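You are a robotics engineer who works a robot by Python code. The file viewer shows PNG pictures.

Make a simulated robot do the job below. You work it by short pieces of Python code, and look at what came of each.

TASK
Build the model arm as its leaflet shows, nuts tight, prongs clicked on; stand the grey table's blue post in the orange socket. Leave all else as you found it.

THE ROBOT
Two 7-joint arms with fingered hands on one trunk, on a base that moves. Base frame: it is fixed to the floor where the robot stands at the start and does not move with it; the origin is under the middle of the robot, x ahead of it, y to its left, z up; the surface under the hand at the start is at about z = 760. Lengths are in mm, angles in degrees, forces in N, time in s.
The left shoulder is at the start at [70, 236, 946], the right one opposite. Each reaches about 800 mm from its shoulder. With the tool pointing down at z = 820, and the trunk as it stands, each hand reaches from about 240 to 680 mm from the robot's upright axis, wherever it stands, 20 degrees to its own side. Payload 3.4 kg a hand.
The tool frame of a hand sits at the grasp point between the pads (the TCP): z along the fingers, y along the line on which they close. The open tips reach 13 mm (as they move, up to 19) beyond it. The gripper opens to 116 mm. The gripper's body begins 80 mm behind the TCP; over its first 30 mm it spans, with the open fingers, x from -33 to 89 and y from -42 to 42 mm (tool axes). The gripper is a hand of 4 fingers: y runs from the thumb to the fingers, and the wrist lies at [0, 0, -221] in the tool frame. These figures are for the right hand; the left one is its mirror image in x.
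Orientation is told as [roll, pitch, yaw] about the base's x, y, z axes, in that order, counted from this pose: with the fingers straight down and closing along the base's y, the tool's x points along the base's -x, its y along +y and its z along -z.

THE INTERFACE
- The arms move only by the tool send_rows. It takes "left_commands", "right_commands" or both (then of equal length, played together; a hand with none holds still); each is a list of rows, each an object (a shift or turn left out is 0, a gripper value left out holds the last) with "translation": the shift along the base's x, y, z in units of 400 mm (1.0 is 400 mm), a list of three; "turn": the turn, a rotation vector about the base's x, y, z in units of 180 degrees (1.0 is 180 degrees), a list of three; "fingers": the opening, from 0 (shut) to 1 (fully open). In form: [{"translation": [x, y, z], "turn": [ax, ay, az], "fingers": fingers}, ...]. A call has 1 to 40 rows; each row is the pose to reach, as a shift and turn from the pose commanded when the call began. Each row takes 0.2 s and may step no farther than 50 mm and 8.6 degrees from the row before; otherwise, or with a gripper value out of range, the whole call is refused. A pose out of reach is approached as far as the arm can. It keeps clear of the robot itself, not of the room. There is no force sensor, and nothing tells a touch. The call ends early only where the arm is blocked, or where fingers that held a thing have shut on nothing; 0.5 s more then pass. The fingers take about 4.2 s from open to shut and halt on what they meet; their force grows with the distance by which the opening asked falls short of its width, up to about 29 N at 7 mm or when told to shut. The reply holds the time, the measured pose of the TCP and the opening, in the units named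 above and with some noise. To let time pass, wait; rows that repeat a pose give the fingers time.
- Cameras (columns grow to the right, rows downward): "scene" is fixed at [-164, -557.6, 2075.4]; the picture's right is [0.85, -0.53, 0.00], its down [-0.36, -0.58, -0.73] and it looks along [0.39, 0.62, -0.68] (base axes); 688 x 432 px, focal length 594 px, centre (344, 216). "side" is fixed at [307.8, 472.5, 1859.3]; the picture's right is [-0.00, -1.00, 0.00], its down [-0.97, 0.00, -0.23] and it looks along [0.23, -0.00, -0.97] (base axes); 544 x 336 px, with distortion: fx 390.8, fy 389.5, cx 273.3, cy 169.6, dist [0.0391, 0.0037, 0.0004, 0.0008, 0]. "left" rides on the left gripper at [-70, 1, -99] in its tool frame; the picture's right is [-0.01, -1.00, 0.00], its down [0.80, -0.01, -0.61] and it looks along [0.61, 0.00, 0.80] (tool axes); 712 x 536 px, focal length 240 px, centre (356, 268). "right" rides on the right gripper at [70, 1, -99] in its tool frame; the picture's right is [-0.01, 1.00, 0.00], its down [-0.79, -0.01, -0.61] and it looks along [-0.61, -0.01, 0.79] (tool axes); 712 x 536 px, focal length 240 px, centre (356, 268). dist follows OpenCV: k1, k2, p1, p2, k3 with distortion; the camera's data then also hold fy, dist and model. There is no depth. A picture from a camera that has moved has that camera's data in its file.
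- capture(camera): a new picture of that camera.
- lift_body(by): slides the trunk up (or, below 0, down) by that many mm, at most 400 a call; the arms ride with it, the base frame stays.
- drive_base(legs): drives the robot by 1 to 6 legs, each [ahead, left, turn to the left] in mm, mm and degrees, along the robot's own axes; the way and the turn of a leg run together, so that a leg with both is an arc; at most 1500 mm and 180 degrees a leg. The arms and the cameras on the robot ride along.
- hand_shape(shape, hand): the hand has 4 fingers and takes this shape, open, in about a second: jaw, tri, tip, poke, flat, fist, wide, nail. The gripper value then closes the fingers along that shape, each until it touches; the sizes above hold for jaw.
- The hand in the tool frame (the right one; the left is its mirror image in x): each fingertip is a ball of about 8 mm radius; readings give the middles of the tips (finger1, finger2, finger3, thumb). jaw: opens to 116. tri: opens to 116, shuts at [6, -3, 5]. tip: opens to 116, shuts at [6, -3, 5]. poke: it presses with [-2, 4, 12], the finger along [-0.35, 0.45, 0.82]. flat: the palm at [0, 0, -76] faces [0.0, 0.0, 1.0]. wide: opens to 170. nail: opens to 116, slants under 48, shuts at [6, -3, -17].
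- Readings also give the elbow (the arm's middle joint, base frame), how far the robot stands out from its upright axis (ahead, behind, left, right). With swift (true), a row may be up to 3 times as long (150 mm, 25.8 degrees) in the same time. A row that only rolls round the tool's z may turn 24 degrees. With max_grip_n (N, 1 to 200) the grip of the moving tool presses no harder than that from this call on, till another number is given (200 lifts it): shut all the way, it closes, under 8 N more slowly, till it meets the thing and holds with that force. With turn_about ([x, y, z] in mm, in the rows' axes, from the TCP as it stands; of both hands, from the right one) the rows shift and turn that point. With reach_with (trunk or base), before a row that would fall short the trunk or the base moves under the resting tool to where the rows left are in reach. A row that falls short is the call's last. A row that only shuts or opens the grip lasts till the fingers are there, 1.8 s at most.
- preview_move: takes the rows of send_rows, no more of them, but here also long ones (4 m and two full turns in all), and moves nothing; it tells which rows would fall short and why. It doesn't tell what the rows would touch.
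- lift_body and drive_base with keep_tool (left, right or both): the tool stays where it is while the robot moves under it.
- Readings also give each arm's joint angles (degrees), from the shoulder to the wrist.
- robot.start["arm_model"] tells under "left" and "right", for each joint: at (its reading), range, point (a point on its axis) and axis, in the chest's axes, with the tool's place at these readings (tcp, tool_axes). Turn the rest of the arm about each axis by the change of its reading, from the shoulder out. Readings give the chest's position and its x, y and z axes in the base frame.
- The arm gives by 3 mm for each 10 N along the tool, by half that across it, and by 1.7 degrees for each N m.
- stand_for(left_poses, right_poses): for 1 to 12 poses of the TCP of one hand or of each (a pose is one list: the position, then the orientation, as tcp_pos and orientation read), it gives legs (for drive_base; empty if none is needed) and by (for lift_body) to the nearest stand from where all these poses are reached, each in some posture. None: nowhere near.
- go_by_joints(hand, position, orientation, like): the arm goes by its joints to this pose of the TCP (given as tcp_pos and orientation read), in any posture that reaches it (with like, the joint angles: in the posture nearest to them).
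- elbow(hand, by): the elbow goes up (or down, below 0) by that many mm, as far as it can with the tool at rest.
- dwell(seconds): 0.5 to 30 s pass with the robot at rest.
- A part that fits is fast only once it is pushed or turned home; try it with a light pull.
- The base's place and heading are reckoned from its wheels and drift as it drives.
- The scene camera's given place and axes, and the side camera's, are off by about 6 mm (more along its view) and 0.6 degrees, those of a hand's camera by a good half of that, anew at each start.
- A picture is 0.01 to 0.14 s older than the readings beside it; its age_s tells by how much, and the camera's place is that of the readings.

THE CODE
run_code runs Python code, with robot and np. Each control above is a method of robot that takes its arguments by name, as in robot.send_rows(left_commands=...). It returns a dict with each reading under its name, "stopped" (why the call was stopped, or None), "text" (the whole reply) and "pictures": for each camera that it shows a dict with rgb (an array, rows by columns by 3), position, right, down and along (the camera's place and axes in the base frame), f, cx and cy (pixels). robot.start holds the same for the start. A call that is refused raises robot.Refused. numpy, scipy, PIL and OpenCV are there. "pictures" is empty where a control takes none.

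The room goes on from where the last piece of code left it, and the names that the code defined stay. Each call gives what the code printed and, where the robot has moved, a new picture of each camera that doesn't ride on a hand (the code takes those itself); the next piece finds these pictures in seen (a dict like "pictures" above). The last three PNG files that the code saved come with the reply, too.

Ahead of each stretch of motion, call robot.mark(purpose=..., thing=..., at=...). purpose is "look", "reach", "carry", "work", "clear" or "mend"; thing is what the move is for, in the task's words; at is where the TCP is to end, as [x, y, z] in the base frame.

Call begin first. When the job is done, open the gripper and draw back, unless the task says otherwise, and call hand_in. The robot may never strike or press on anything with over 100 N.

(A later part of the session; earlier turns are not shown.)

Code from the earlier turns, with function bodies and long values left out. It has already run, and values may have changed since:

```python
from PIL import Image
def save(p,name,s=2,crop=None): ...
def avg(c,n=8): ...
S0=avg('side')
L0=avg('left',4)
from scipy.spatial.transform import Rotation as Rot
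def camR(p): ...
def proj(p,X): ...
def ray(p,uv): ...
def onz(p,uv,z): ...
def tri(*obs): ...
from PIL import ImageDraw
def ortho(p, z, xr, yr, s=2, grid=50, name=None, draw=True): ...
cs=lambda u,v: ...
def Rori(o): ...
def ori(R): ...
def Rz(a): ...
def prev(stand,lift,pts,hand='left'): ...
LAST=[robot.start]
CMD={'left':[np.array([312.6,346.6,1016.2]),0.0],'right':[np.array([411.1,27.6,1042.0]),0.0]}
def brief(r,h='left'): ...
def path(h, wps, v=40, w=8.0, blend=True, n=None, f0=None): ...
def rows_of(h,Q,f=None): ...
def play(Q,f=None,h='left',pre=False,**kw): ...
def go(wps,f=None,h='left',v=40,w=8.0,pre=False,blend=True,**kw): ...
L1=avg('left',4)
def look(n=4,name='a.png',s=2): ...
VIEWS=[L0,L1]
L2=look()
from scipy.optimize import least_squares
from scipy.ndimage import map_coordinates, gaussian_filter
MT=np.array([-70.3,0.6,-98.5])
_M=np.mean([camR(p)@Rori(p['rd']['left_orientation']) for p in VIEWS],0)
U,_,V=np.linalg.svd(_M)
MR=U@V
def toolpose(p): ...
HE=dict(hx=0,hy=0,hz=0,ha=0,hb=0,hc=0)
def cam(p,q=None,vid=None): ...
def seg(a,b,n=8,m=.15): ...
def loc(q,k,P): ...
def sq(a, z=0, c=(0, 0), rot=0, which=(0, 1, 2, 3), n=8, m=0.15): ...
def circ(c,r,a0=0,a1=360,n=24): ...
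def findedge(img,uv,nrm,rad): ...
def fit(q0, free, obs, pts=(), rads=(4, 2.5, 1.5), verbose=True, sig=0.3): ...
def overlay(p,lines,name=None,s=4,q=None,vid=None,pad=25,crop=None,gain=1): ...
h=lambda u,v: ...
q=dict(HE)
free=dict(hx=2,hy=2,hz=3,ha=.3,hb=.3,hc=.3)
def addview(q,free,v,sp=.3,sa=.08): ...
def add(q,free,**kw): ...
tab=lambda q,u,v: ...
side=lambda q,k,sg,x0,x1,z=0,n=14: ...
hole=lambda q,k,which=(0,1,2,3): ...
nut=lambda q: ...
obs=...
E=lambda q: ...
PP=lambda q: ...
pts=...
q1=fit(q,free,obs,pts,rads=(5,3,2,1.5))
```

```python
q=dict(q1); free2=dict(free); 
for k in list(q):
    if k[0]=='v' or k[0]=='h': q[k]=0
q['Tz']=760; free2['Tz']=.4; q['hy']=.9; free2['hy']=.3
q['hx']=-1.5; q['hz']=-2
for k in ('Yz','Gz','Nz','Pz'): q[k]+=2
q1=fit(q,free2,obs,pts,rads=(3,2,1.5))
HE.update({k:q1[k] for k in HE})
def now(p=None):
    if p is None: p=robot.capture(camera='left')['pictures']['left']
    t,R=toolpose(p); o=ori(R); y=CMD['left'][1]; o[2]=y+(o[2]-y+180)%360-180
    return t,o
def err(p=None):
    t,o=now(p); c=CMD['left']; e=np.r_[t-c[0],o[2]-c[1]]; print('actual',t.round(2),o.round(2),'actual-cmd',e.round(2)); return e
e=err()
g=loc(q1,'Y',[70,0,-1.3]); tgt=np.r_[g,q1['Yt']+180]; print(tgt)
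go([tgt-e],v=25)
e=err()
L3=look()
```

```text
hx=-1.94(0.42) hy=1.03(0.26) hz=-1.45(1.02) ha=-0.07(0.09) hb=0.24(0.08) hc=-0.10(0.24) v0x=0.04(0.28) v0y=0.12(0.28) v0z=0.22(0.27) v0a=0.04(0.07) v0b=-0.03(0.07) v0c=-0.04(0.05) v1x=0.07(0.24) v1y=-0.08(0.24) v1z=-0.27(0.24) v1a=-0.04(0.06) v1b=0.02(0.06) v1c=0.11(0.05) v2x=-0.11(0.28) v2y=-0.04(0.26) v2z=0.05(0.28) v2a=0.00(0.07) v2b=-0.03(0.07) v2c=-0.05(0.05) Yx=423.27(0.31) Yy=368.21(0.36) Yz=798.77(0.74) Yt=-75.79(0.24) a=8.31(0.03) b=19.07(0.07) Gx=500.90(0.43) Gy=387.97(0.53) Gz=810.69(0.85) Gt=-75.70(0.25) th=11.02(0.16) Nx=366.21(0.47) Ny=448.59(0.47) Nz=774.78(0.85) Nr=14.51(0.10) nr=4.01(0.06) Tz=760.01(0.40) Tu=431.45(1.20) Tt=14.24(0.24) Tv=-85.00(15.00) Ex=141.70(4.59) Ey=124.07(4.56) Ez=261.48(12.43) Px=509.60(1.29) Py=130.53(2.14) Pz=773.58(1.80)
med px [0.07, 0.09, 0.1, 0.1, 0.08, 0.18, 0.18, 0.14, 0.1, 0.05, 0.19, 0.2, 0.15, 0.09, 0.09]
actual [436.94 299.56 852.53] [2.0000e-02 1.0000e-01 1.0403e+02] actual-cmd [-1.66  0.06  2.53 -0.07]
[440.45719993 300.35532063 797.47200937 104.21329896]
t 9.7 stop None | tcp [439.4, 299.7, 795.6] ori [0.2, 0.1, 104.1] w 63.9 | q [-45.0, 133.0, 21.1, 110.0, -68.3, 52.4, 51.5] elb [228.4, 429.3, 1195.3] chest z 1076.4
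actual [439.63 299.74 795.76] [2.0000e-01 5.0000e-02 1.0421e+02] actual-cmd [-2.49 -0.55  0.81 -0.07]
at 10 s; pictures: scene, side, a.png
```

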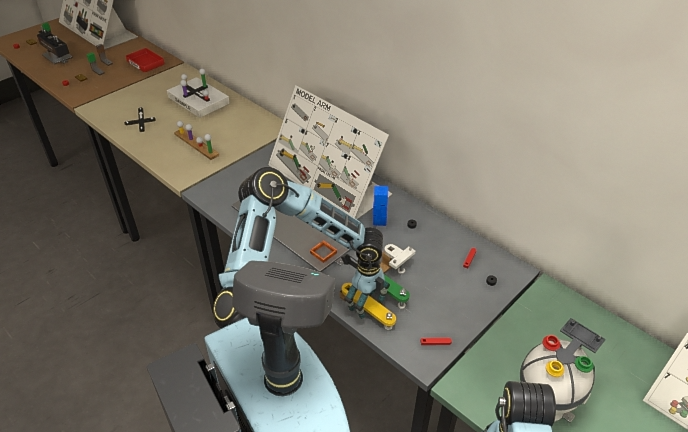

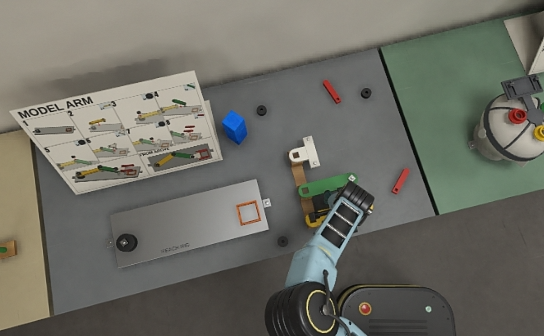

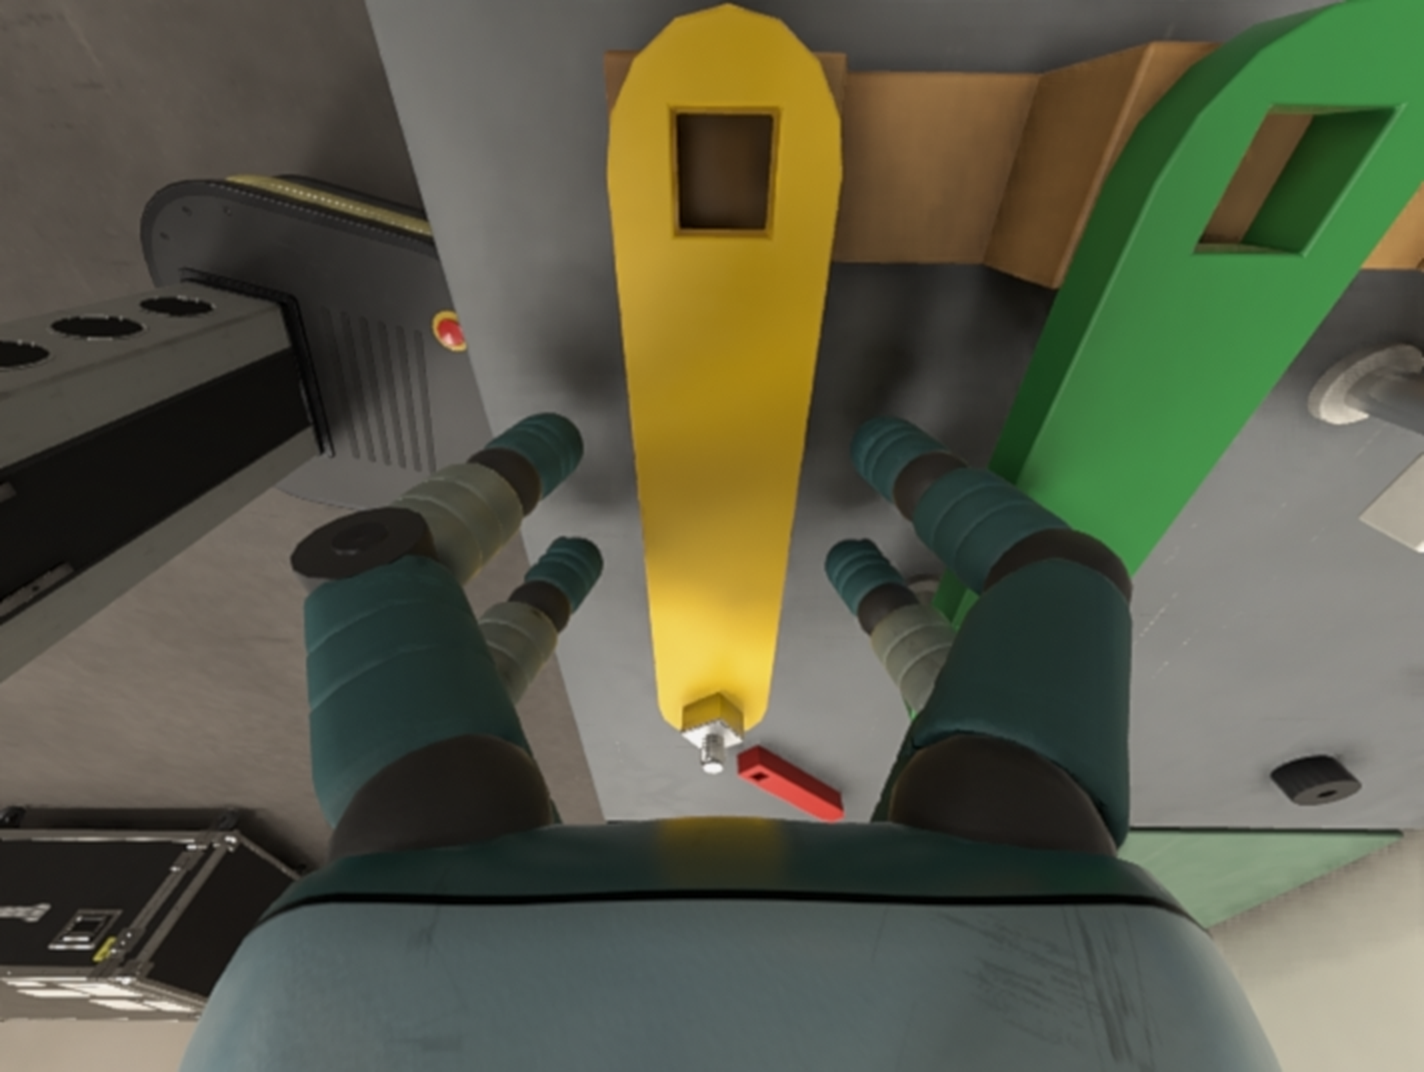

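```python
q=dict(q1); addview(q,free2,'v3')
for k in list(q):
    if k[0]=='v': q[k]=0
obs+=[(L3,'v3',lambda q:[side(q,'Y',-1,5,140),side(q,'Y',1,20,140)]+[loc(q,'Y',l) for l in sq(q['a'],z=-q['th'])]),(L3,'v3',lambda q:hole(q,'G')+[side(q,'G',1,15,60),side(q,'G',-1,20,50,-q['th']),side(q,'G',-1,10,50)]),
      (L3,'v3',lambda q:[seg(tab(q,q['Tu'],220),tab(q,q['Tu'],272),10,0),seg(tab(q,q['Tu'],-70),tab(q,q['Tu'],100),10,0)])]
q1=fit(q,free2,obs,pts,rads=(3,2,1.5))
def hold(f,d=(0,0,0),n=1,**kw):
    c=CMD['left']; return play([np.r_[c[0]+d,c[1]]]*n,f=f,**kw)
c=CMD['left']; p=np.r_[c[0]+[.8,.3,1.2],c[1]]
play([p,p,p],f=[0.45,0,0])
print(LAST[-1]['left_fingertips'])
e=err(); L4=look()
```

```text
hx=-1.85(0.35) hy=1.08(0.25) hz=-1.31(0.69) ha=-0.10(0.07) hb=0.30(0.07) hc=-0.13(0.24) v0x=-0.02(0.27) v0y=0.02(0.27) v0z=0.17(0.27) v0a=0.01(0.07) v0b=-0.03(0.07) v0c=-0.06(0.04) v1x=0.05(0.23) v1y=0.03(0.22) v1z=-0.23(0.23) v1a=-0.02(0.06) v1b=0.02(0.06) v1c=0.10(0.05) v2x=-0.49(0.21) v2y=0.11(0.20) v2z=-0.01(0.18) v2a=0.04(0.06) v2b=0.01(0.06) v2c=-0.07(0.04) Yx=422.80(0.26) Yy=368.21(0.31) Yz=798.15(0.54) Yt=-75.75(0.24) a=8.34(0.02) b=19.07(0.05) Gx=500.55(0.34) Gy=387.88(0.49) Gz=810.32(0.61) Gt=-75.66(0.24) th=11.10(0.08) Nx=365.67(0.44) Ny=448.62(0.43) Nz=774.44(0.81) Nr=14.53(0.09) nr=4.02(0.06) Tz=760.02(0.40) Tu=431.01(1.15) Tt=14.25(0.24) Tv=-85.00(15.00) Ex=141.68(4.46) Ey=124.65(4.27) Ez=264.22(11.78) Px=509.19(1.22) Py=130.52(2.01) Pz=773.50(1.73) v3x=0.45(0.21) v3y=-0.17(0.20) v3z=0.08(0.24) v3a=-0.04(0.06) v3b=-0.03(0.06) v3c=0.04(0.04)
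med px [0.08, 0.09, 0.09, 0.12, 0.08, 0.23, 0.2, 0.15, 0.11, 0.06, 0.1, 0.16, 0.05, 0.23, 0.18, 0.14, 0.06, 0.06]
t 11.8 stop None | tcp [442.2, 300.7, 796.2] ori [0.3, 0.2, 104.3] w 33.2 | q [-44.9, 133.0, 21.2, 109.8, -68.0, 52.6, 51.3] elb [228.4, 429.3, 1195.3] chest z 1076.3
[[-19.3, 25.2, 4.8], [18.8, 25.0, 4.6], [19.4, -22.4, 3.9], [-19.3, -23.3, 4.3]]
actual [441.31 299.55 797.69] [  0.21  -0.   104.31] actual-cmd [-1.61 -1.05  1.55  0.03]
at 12 s; pictures: scene, side, a.png
```

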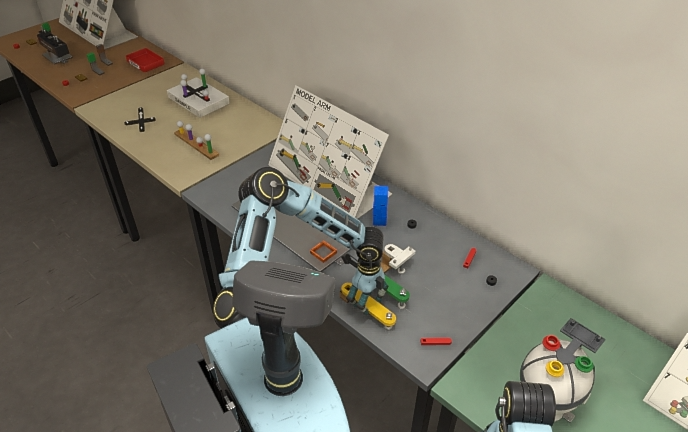

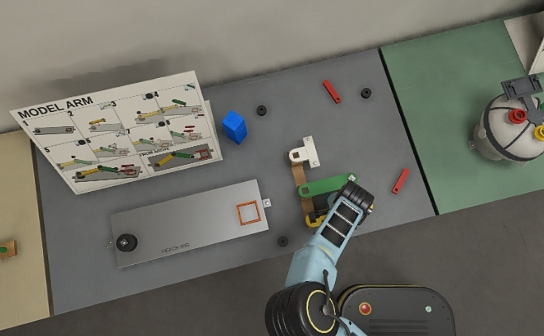

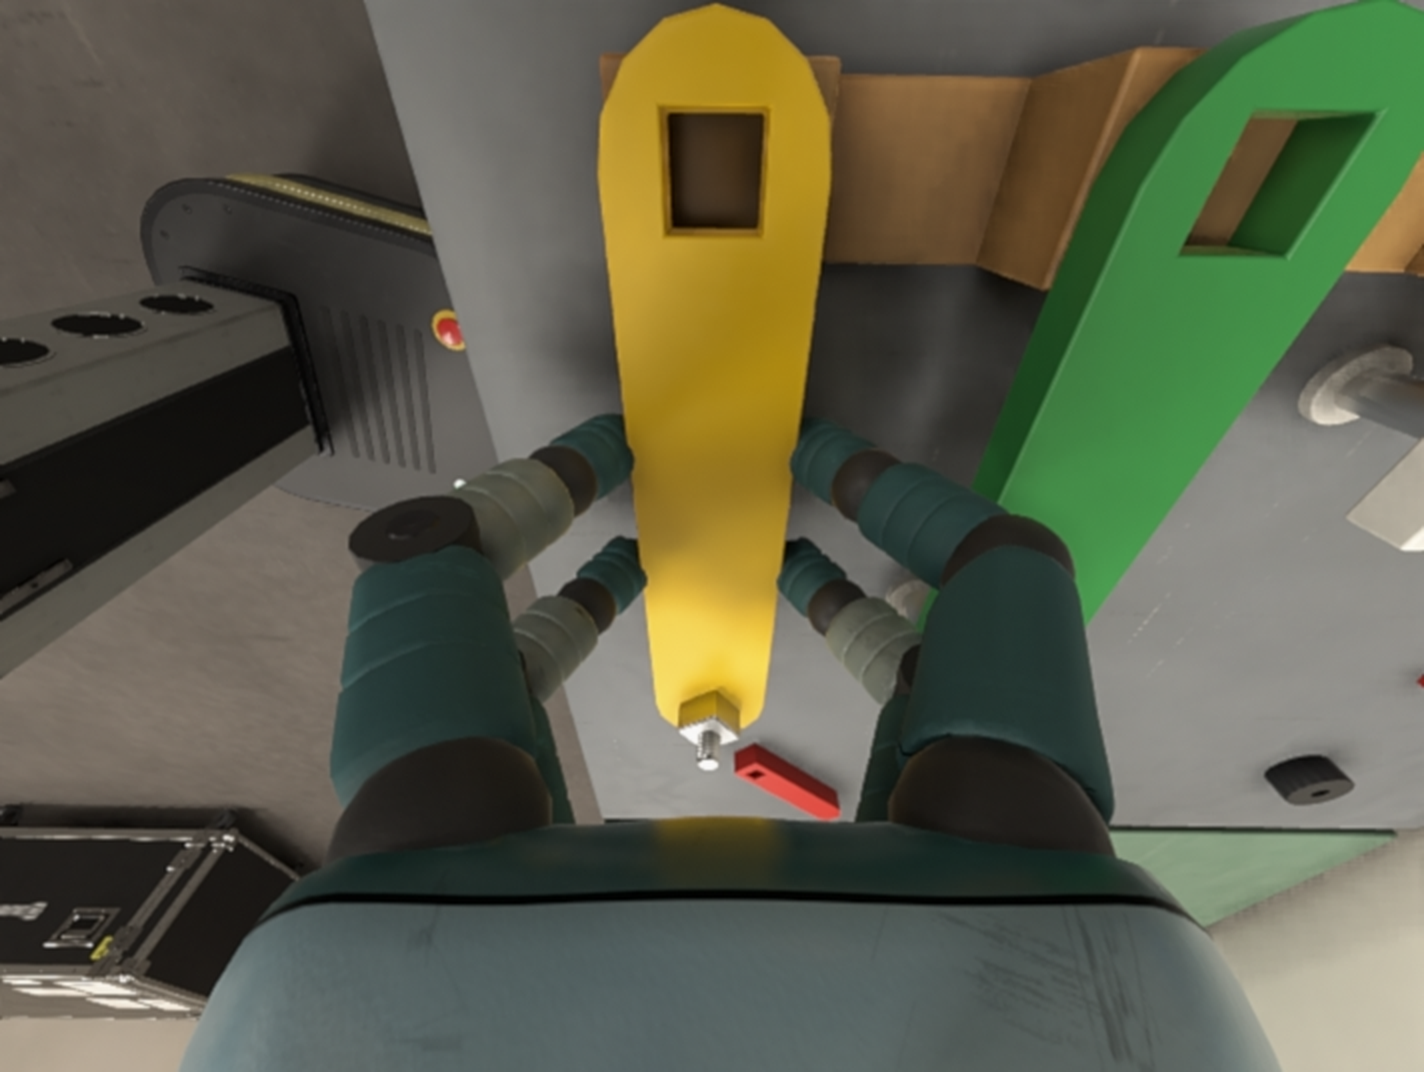

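```python
HE.update({k:q1[k] for k in HE})
robot.mark(purpose='carry',thing='yellow link of the model arm',at=[411,822,804])
c=CMD['left']; go([(c[0][0],c[0][1],878,c[1])],v=30)
before=np.array(LAST[-1]['robot x, y, heading'])
def drive(leg):
    b=np.array(LAST[-1]['robot x, y, heading']); r=robot.drive_base(legs=[leg]); a=np.array(r['robot x, y, heading']); print('base',b,'->',a)
    for h_ in CMD:
        p,y=CMD[h_]; CMD[h_]=[Rz(a[2]-b[2])@(p-[b[0],b[1],0])+[a[0],a[1],0],y+a[2]-b[2]]
    brief(r); return r
drive([30,290,0])
e=err()
L5=look(name='b.png')
C2=avg('scene',6); S2=avg('side',6)
save(C2,'c.png',8,(215,190,335,270)); save(S2,'a.png',10,(95,200,175,280))
```

```text
t 13.3 stop None | tcp [441.5, 302.5, 880.5] ori [0.3, 0.2, 104.3] w 33.2 | q [-32.3, 130.8, 22.4, 110.7, -61.5, 64.6, 47.9] elb [189.4, 435.8, 1221.7] chest z 1076.3
base [-0.2 -0.4  0.1] -> [ 2.820e+01  2.959e+02 -1.000e-01]
t 15.7 stop None | tcp [472.1, 595.8, 880.9] ori [0.3, 0.0, 104.3] w 33.2 | q [-32.3, 130.8, 22.4, 110.6, -61.5, 64.6, 47.9] elb [224.0, 730.5, 1222.3] chest z 1076.5
actual [473.6  595.84 882.52] [2.1000e-01 1.0000e-01 1.0418e+02] actual-cmd [1.23 0.5  4.52 0.1 ]
at 16 s; pictures: scene, side, b.png, c.png, a.png
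```

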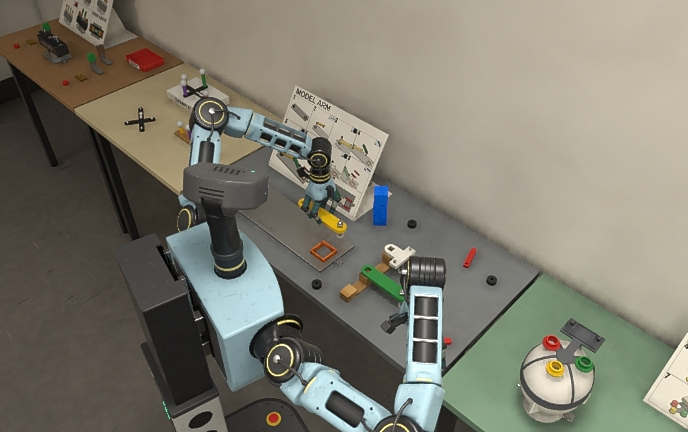

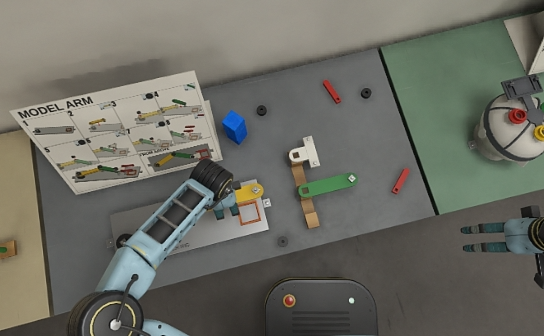

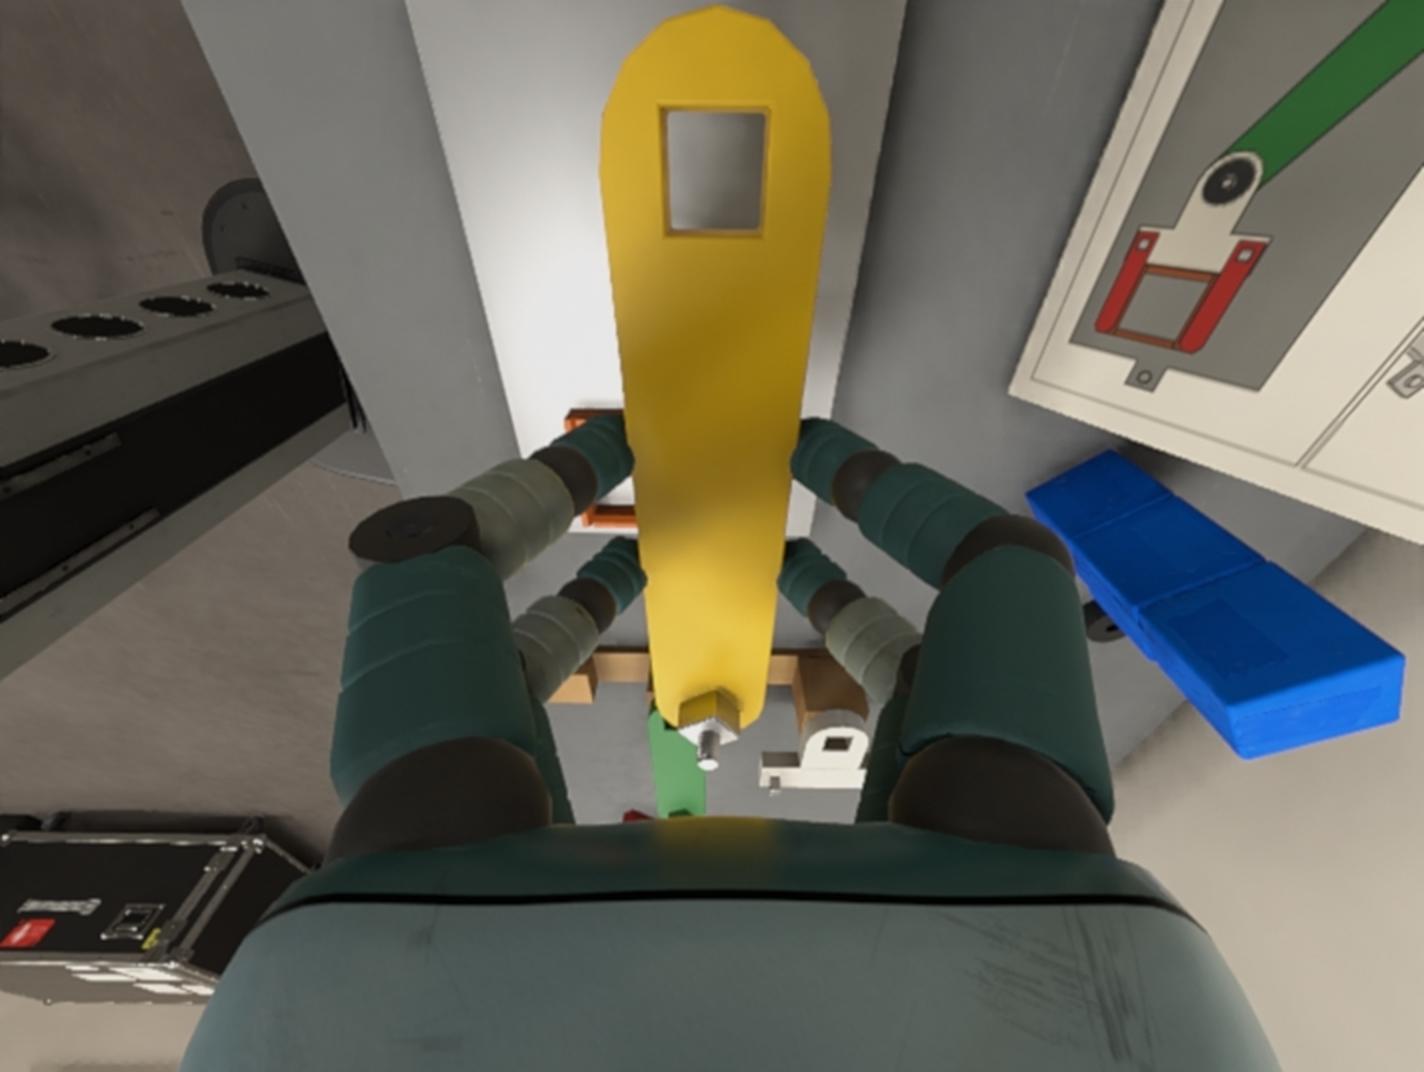

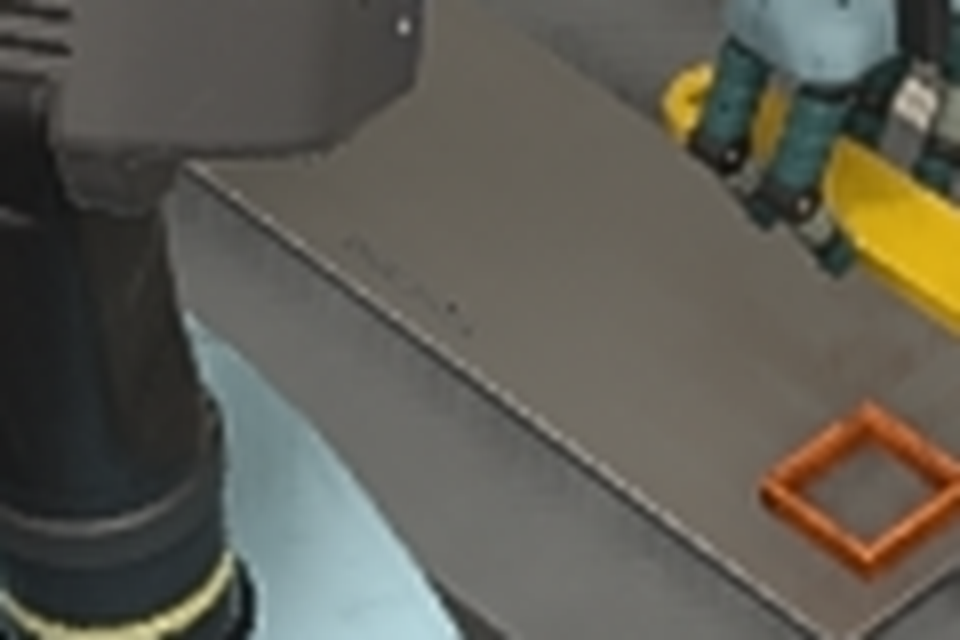

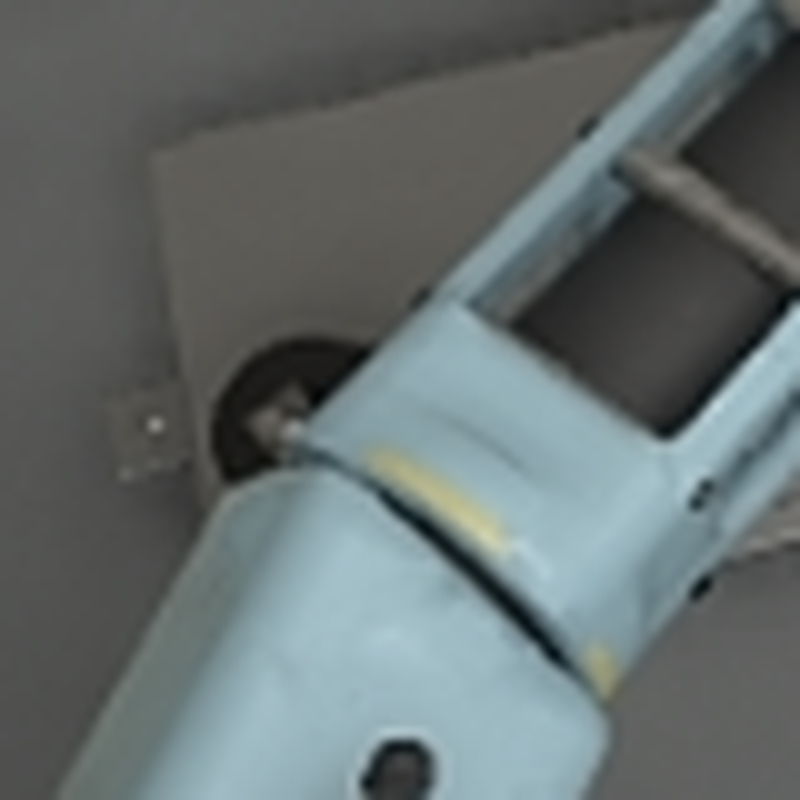

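```python
print(onz(cam(L5),h(1009,392),760), onz(S0,(371/3,728/3),806), onz(S0,(1098/7+210,950/7+70),812), loc(q1,'Y',[152,0,0]))
go([(434,816,848,116)])
e=err(); L6=look()
```

```text
[611.11564611 618.95526309 760.        ] [361.24380438 866.93693645 806.        ] [457.36003656 220.92012874 812.        ] [460.2190984  220.88487324 798.15213387]
t 17.9 stop None | tcp [434.5, 815.6, 851.2] ori [0.4, 0.4, 115.9] w 33.2 | q [-7.4, 108.3, -9.3, 93.2, -71.5, 72.9, 26.1] elb [139.3, 791.1, 1154.7] chest z 1076.5
actual [435.47 817.15 850.74] [  0.29   0.36 115.9 ] actual-cmd [ 1.47  1.15  2.74 -0.1 ]
at 18 s; pictures: scene, side, a.png
```

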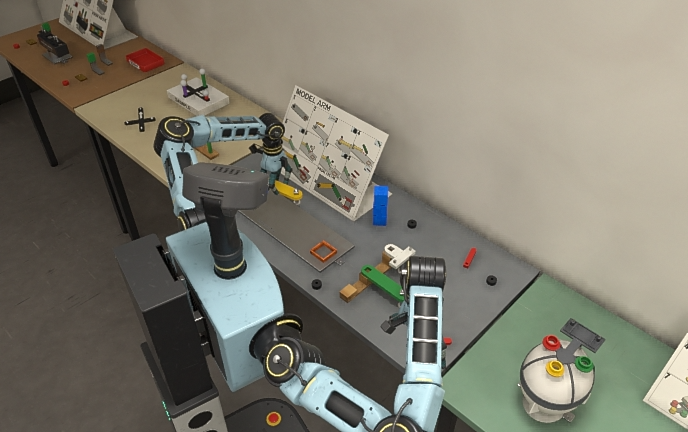

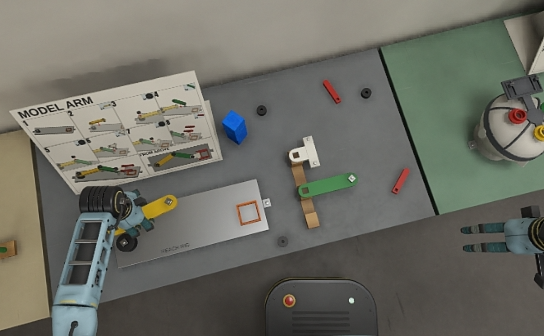

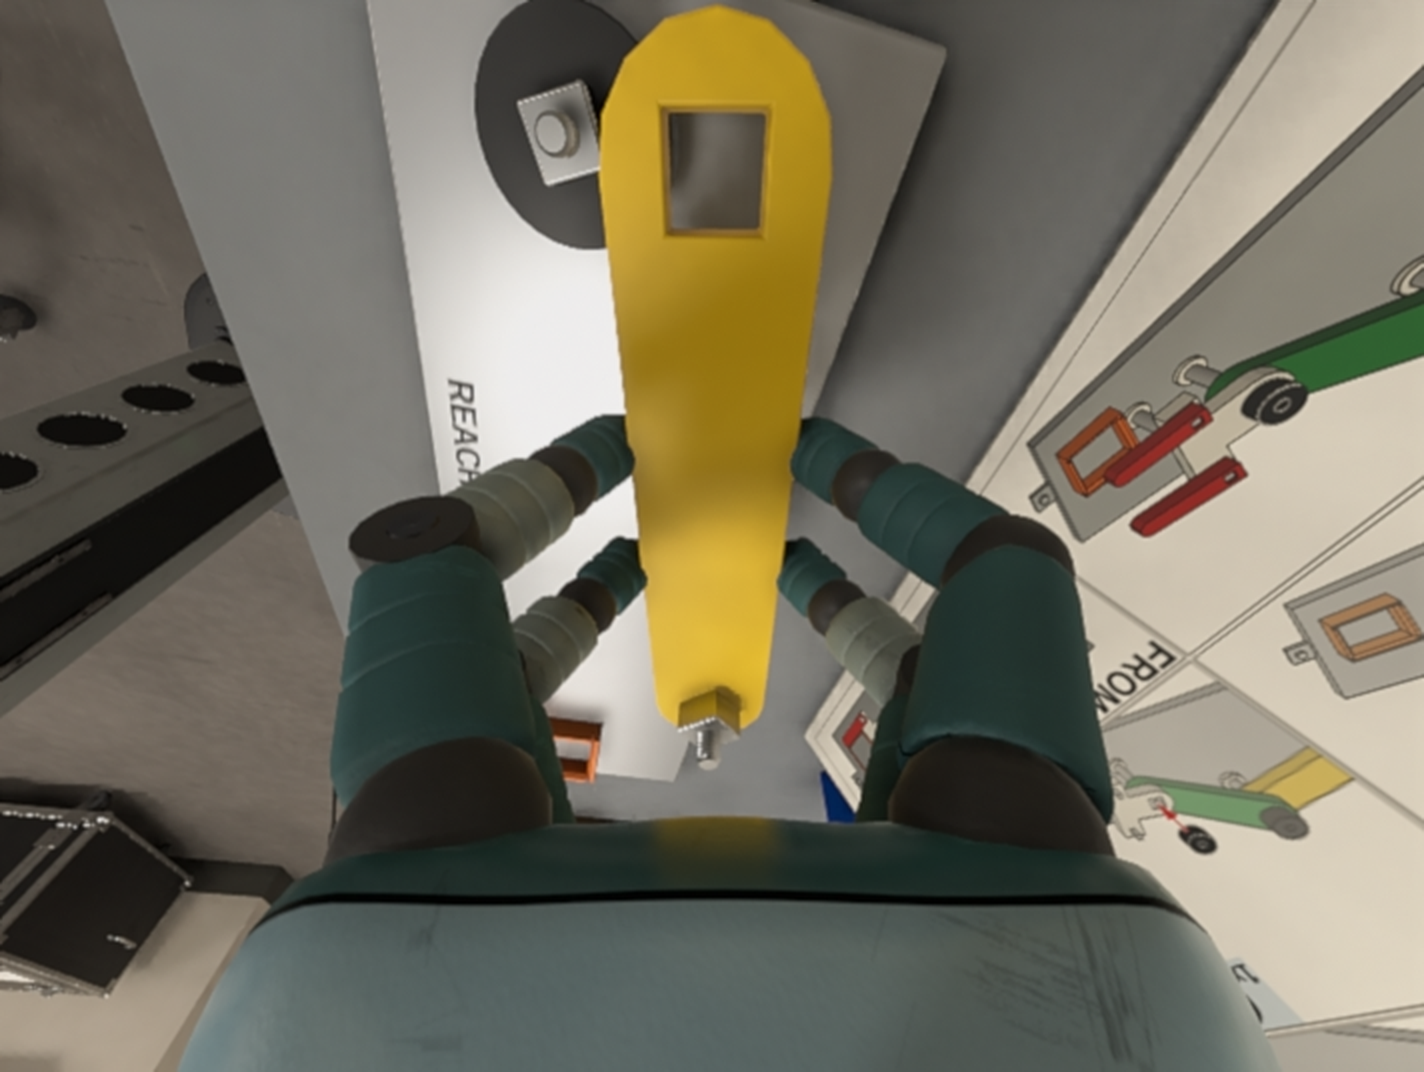

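```python
def tile(ims,name):
    W=sum(i.width for i in ims);H=max(i.height for i in ims); o=Image.new('RGB',(W,H));x=0
    for i in ims: o.paste(i,(x,0)); x+=i.width
    o.save(name)
def crop(p,u,v,r=30,s=10,gain=1):
    u=int(u);v=int(v); a=np.pad(p['rgb'],((r,r),(r,r),(0,0)))[v:v+2*r,u:u+2*r]
    if gain!=1: a=(255*(a/255.)**(1/gain)).astype(np.uint8)
    return Image.fromarray(a).resize((2*r*s,2*r*s),Image.BICUBIC)
tile([crop(L6,280,66,40,8),crop(L3,356,366,32,10),crop(L1,530,140,24,10)],'a.png')
# boss on the green link from L1 (top face), yellow from L2/L3
for z in (820,821,822): print(z,[onz(cam(L1,q1,'v1'),h(*u),z).round(1) for u in [(1047,256),(1085,263),(1068,303),(1031,295)]])
for z in (803,806): print(z,[onz(cam(L6),h(*u),z).round(1) for u in [(517,101),(583,80),(546,185)]])
# held link in the tool frame: use a level dummy pose
def dummy(p):
    R=Rori([0,0,180]); C=MR@R.T
    return dict(position=R@MT,right=C[0],down=C[1],along=C[2],f=p['f'],cx=p['cx'],cy=p['cy'],rgb=p['rgb'])
def fitheld(p,Lend=140,x0=-70):
    q=dict(a=8.34,b=19.07,th=11.1); fr={}
    add(q,fr,Hx=(x0,5),Hy=(0,5),Hz=(1,3),Ht=(0,3),Hp=(0,2),Hr=(0,1))
    d=dummy(p)
    f=lambda q:[side(q,'H',s,a,b,n=10) for s in(-1,1) for a,b in((3,-x0-32),(-x0+32,Lend))]+[loc(q,'H',l) for l in sq(q['a'],z=-q['th'])]
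    q=fit(q,fr,[(d,None,f)]); return q,overlay(d,f(q),q=q)
H4,_=fitheld(L4); H6,im=fitheld(L6); im.save('b.png')
```

```text
820 [array([532. , 274.5, 820. ]), array([544.1, 261.1, 820. ]), array([533.8, 248.6, 820. ]), array([521.6, 262.9, 820. ])]
821 [array([531.6, 275. , 821. ]), array([543.7, 261.6, 821. ]), array([533.4, 249.2, 821. ]), array([521.3, 263.4, 821. ])]
822 [array([531.2, 275.5, 822. ]), array([543.3, 262.1, 822. ]), array([533. , 249.8, 822. ]), array([520.9, 263.9, 822. ])]
803 [array([357. , 871.3, 803. ]), array([369.4, 881.4, 803. ]), array([366.9, 858.9, 803. ])]
806 [array([357.9, 871.5, 806. ]), array([370.1, 881.4, 806. ]), array([367.6, 859.4, 806. ])]
Hx=-70.89(0.04) Hy=-1.51(0.05) Hz=2.10(0.14) Ht=0.19(0.03) Hp=0.22(0.13) Hr=0.95(0.30)
med px [0.09]
Hx=-70.83(0.04) Hy=-1.42(0.06) Hz=1.83(0.17) Ht=0.19(0.03) Hp=0.58(0.14) Hr=1.26(0.34)
med px [0.2]
at 18 s; pictures: a.png, b.png
```

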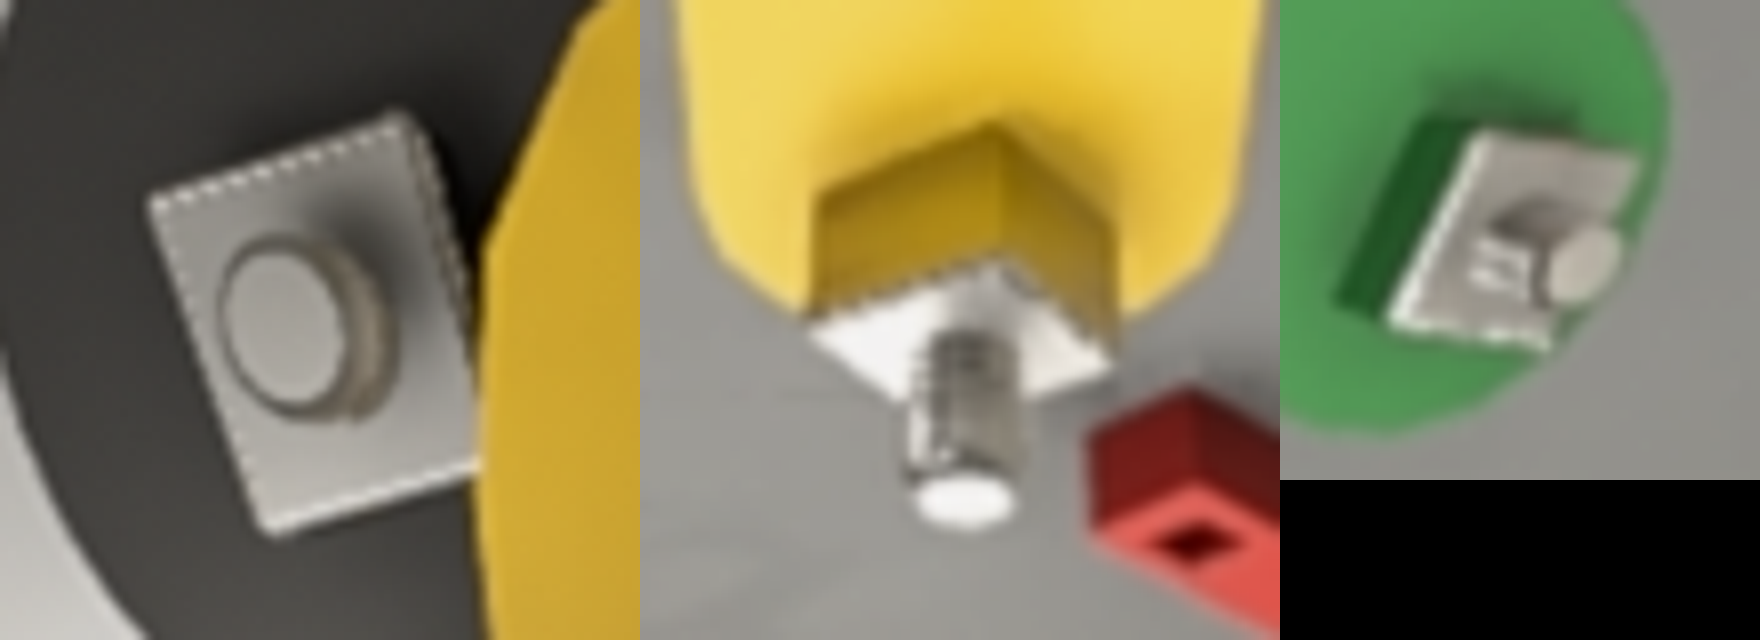

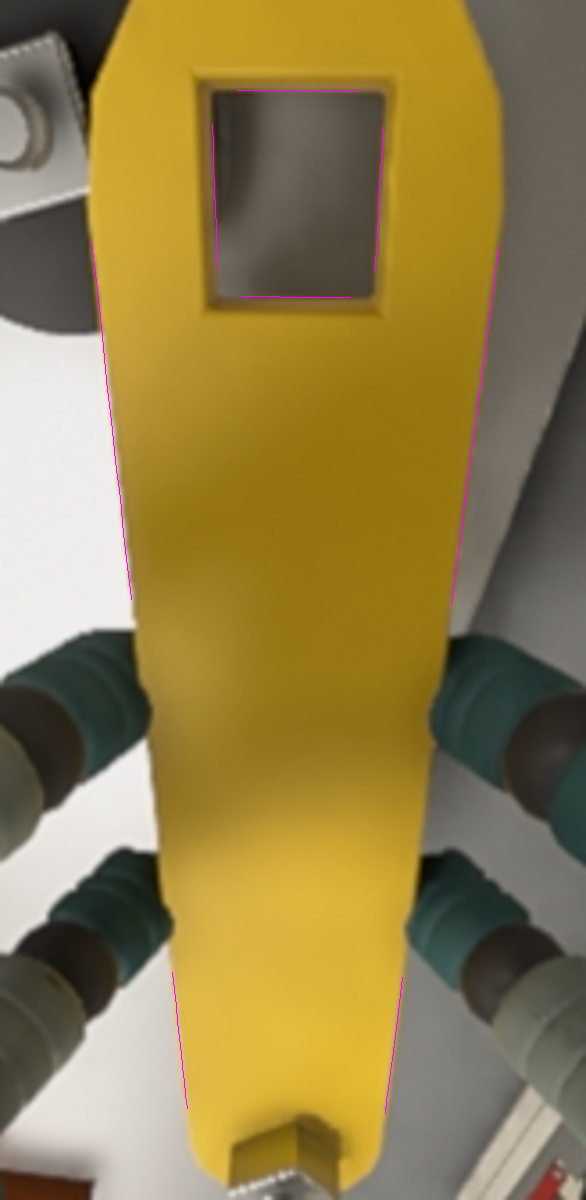

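```python
c3=cam(L3,q1,'v3')
ax=loc(q1,'Y',[151,0,0])
cr=lambda u,v:np.array([356-32+u/10,366-32+v/10])
cb=[onz(c3,cr(*u),q1['Yz']) for u in [(815,192),(995,115),(1118,222)]]; print(np.round(cb,1),np.linalg.norm(cb[0]-cb[1]),np.linalg.norm(cb[2]-cb[1])); cc=(cb[0]+cb[2])/2; print('L',np.linalg.norm(cc-loc(q1,'Y',[0,0,0])))
def height(c,uv,xy):
    v=ray(c,uv); t=(np.array(xy[:2])-c['position'][:2])@v[:2]/(v[:2]@v[:2]); return c['position'][2]+t*v[2]
print('boss h',[height(c3,cr(*u),b)-q1['Yz'] for u,b in zip([(808,322),(1000,262),(1118,362)],cb)],'stud top',height(c3,cr(965,500),cc)-q1['Yz'])
q=dict(); fr={}
add(q,fr,Bx=(368.5,5),By=(870.3,5),Bz=(804,1),Bt=(-51,5),s=(8,1),R=(25,3),bh=(10,.5),sh=(12,3),sr=(3.6,1))
fB=lambda q:[loc(q,'B',l) for l in sq(q['s'],which=(0,2,3))+[circ([0,0,-q['bh']],q['R'],-160,-5,20),circ([0,0,q['sh']],q['sr'],0,360,16)]]
qB=fit(q,fr,[(L6,None,fB)]); overlay(L6,fB(qB),'a.png',s=7)
c6=cam(L6); c5=cam(L5)
print('plate corner',tri((c6,h(676,780)),(c5,h(809,537))), 'leaflet corner',tri((c6,h(805,737)),(c5,h(1009,392))))
print('plate corner0',tri((cam(L0,q1,'v0'),h(464,130)),(cam(L1,q1,'v1'),h(495,16))))
```

```text
[[493.3 231.7 798.2]
 [501.6 243.5 798.2]
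 [515.6 234.  798.2]] 14.498251015192634 16.923509408463353
L 158.09921246449173
boss h [np.float64(9.601466945347283), np.float64(10.632130849504279), np.float64(10.109395252488184)] stud top 20.43140396588433
Bx=368.38(0.24) By=870.06(0.09) Bz=804.35(0.99) Bt=-50.65(0.38) s=7.94(0.06) R=24.19(0.20) bh=11.22(0.38) sh=11.75(0.28) sr=3.33(0.05)
med px [0.1]
plate corner (array([549.8, 518.4, 767.9]), [array([-0.4, -0.1]), array([0.7, 0.1])]) leaflet corner (array([605.9, 620.7, 767.8]), [array([-0.2, -0.1]), array([0.3, 0. ])])
plate corner0 (array([398.9, 488. , 766.5]), [array([-0.3,  0.1]), array([0.4, 0.3])])
at 18 s; pictures: a.png
```

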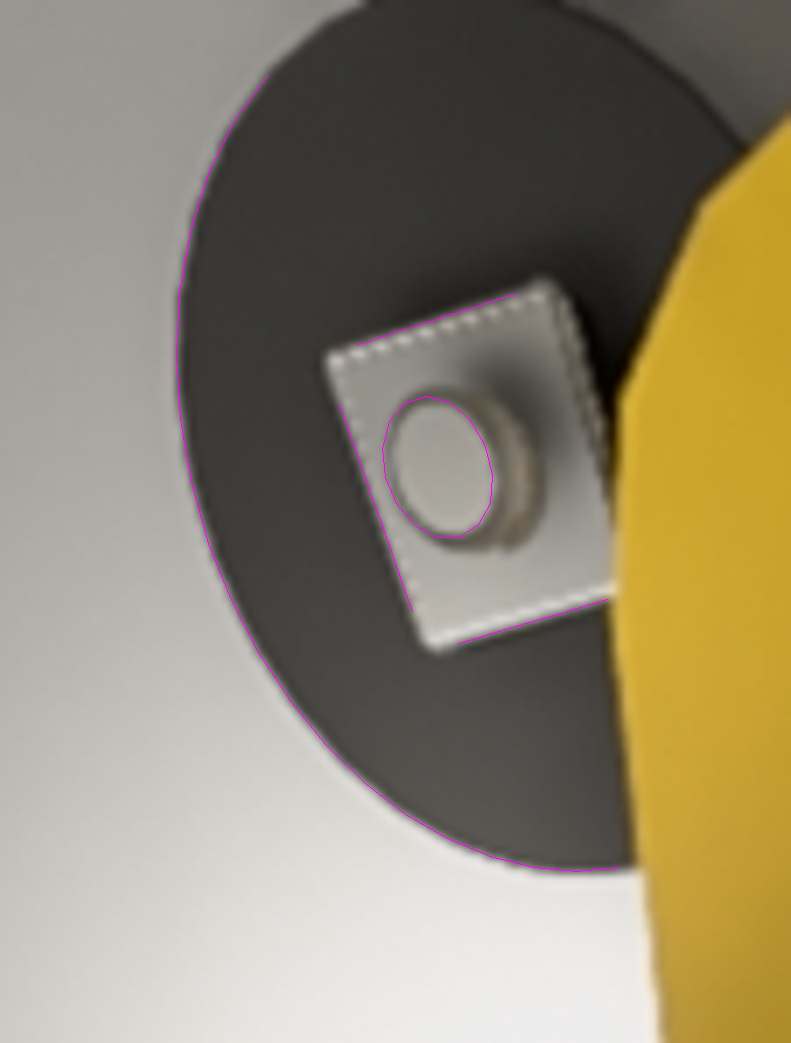

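```python
def target(B,Bt,H,z):
    yaw=Bt+180-H['Ht']; p=np.array([B[0],B[1],0])-Rz(yaw-180)@[H['Hx'],H['Hy'],0]; return np.array([p[0],p[1],z,yaw])
T=target([qB['Bx'],qB['By']],qB['Bt'],H6,820); print(T)
e=err(); e[2]=2
go([T-e+[0,0,20,0],T-e],v=14,w=5)
e=err(); L7=look()
tile([crop(L7,357,86,60,10)],'b.png')
```

```text
[414.21325485 816.0365758  820.         129.15844463]
actual [435.47 817.15 850.74] [  0.29   0.36 115.9 ] actual-cmd [ 1.47  1.15  2.74 -0.1 ]
t 19.6 stop None | tcp [412.7, 815.5, 819.9] ori [0.1, 0.1, 129.1] w 33.2 | q [-0.9, 109.7, -21.8, 98.1, -71.8, 65.8, 39.8] elb [131.0, 791.9, 1159.6] chest z 1076.5
actual [413.09 815.14 819.45] [  0.14   0.13 129.14] actual-cmd [ 0.35  0.25  1.45 -0.12]
at 20 s; pictures: scene, side, a.png, b.png
```

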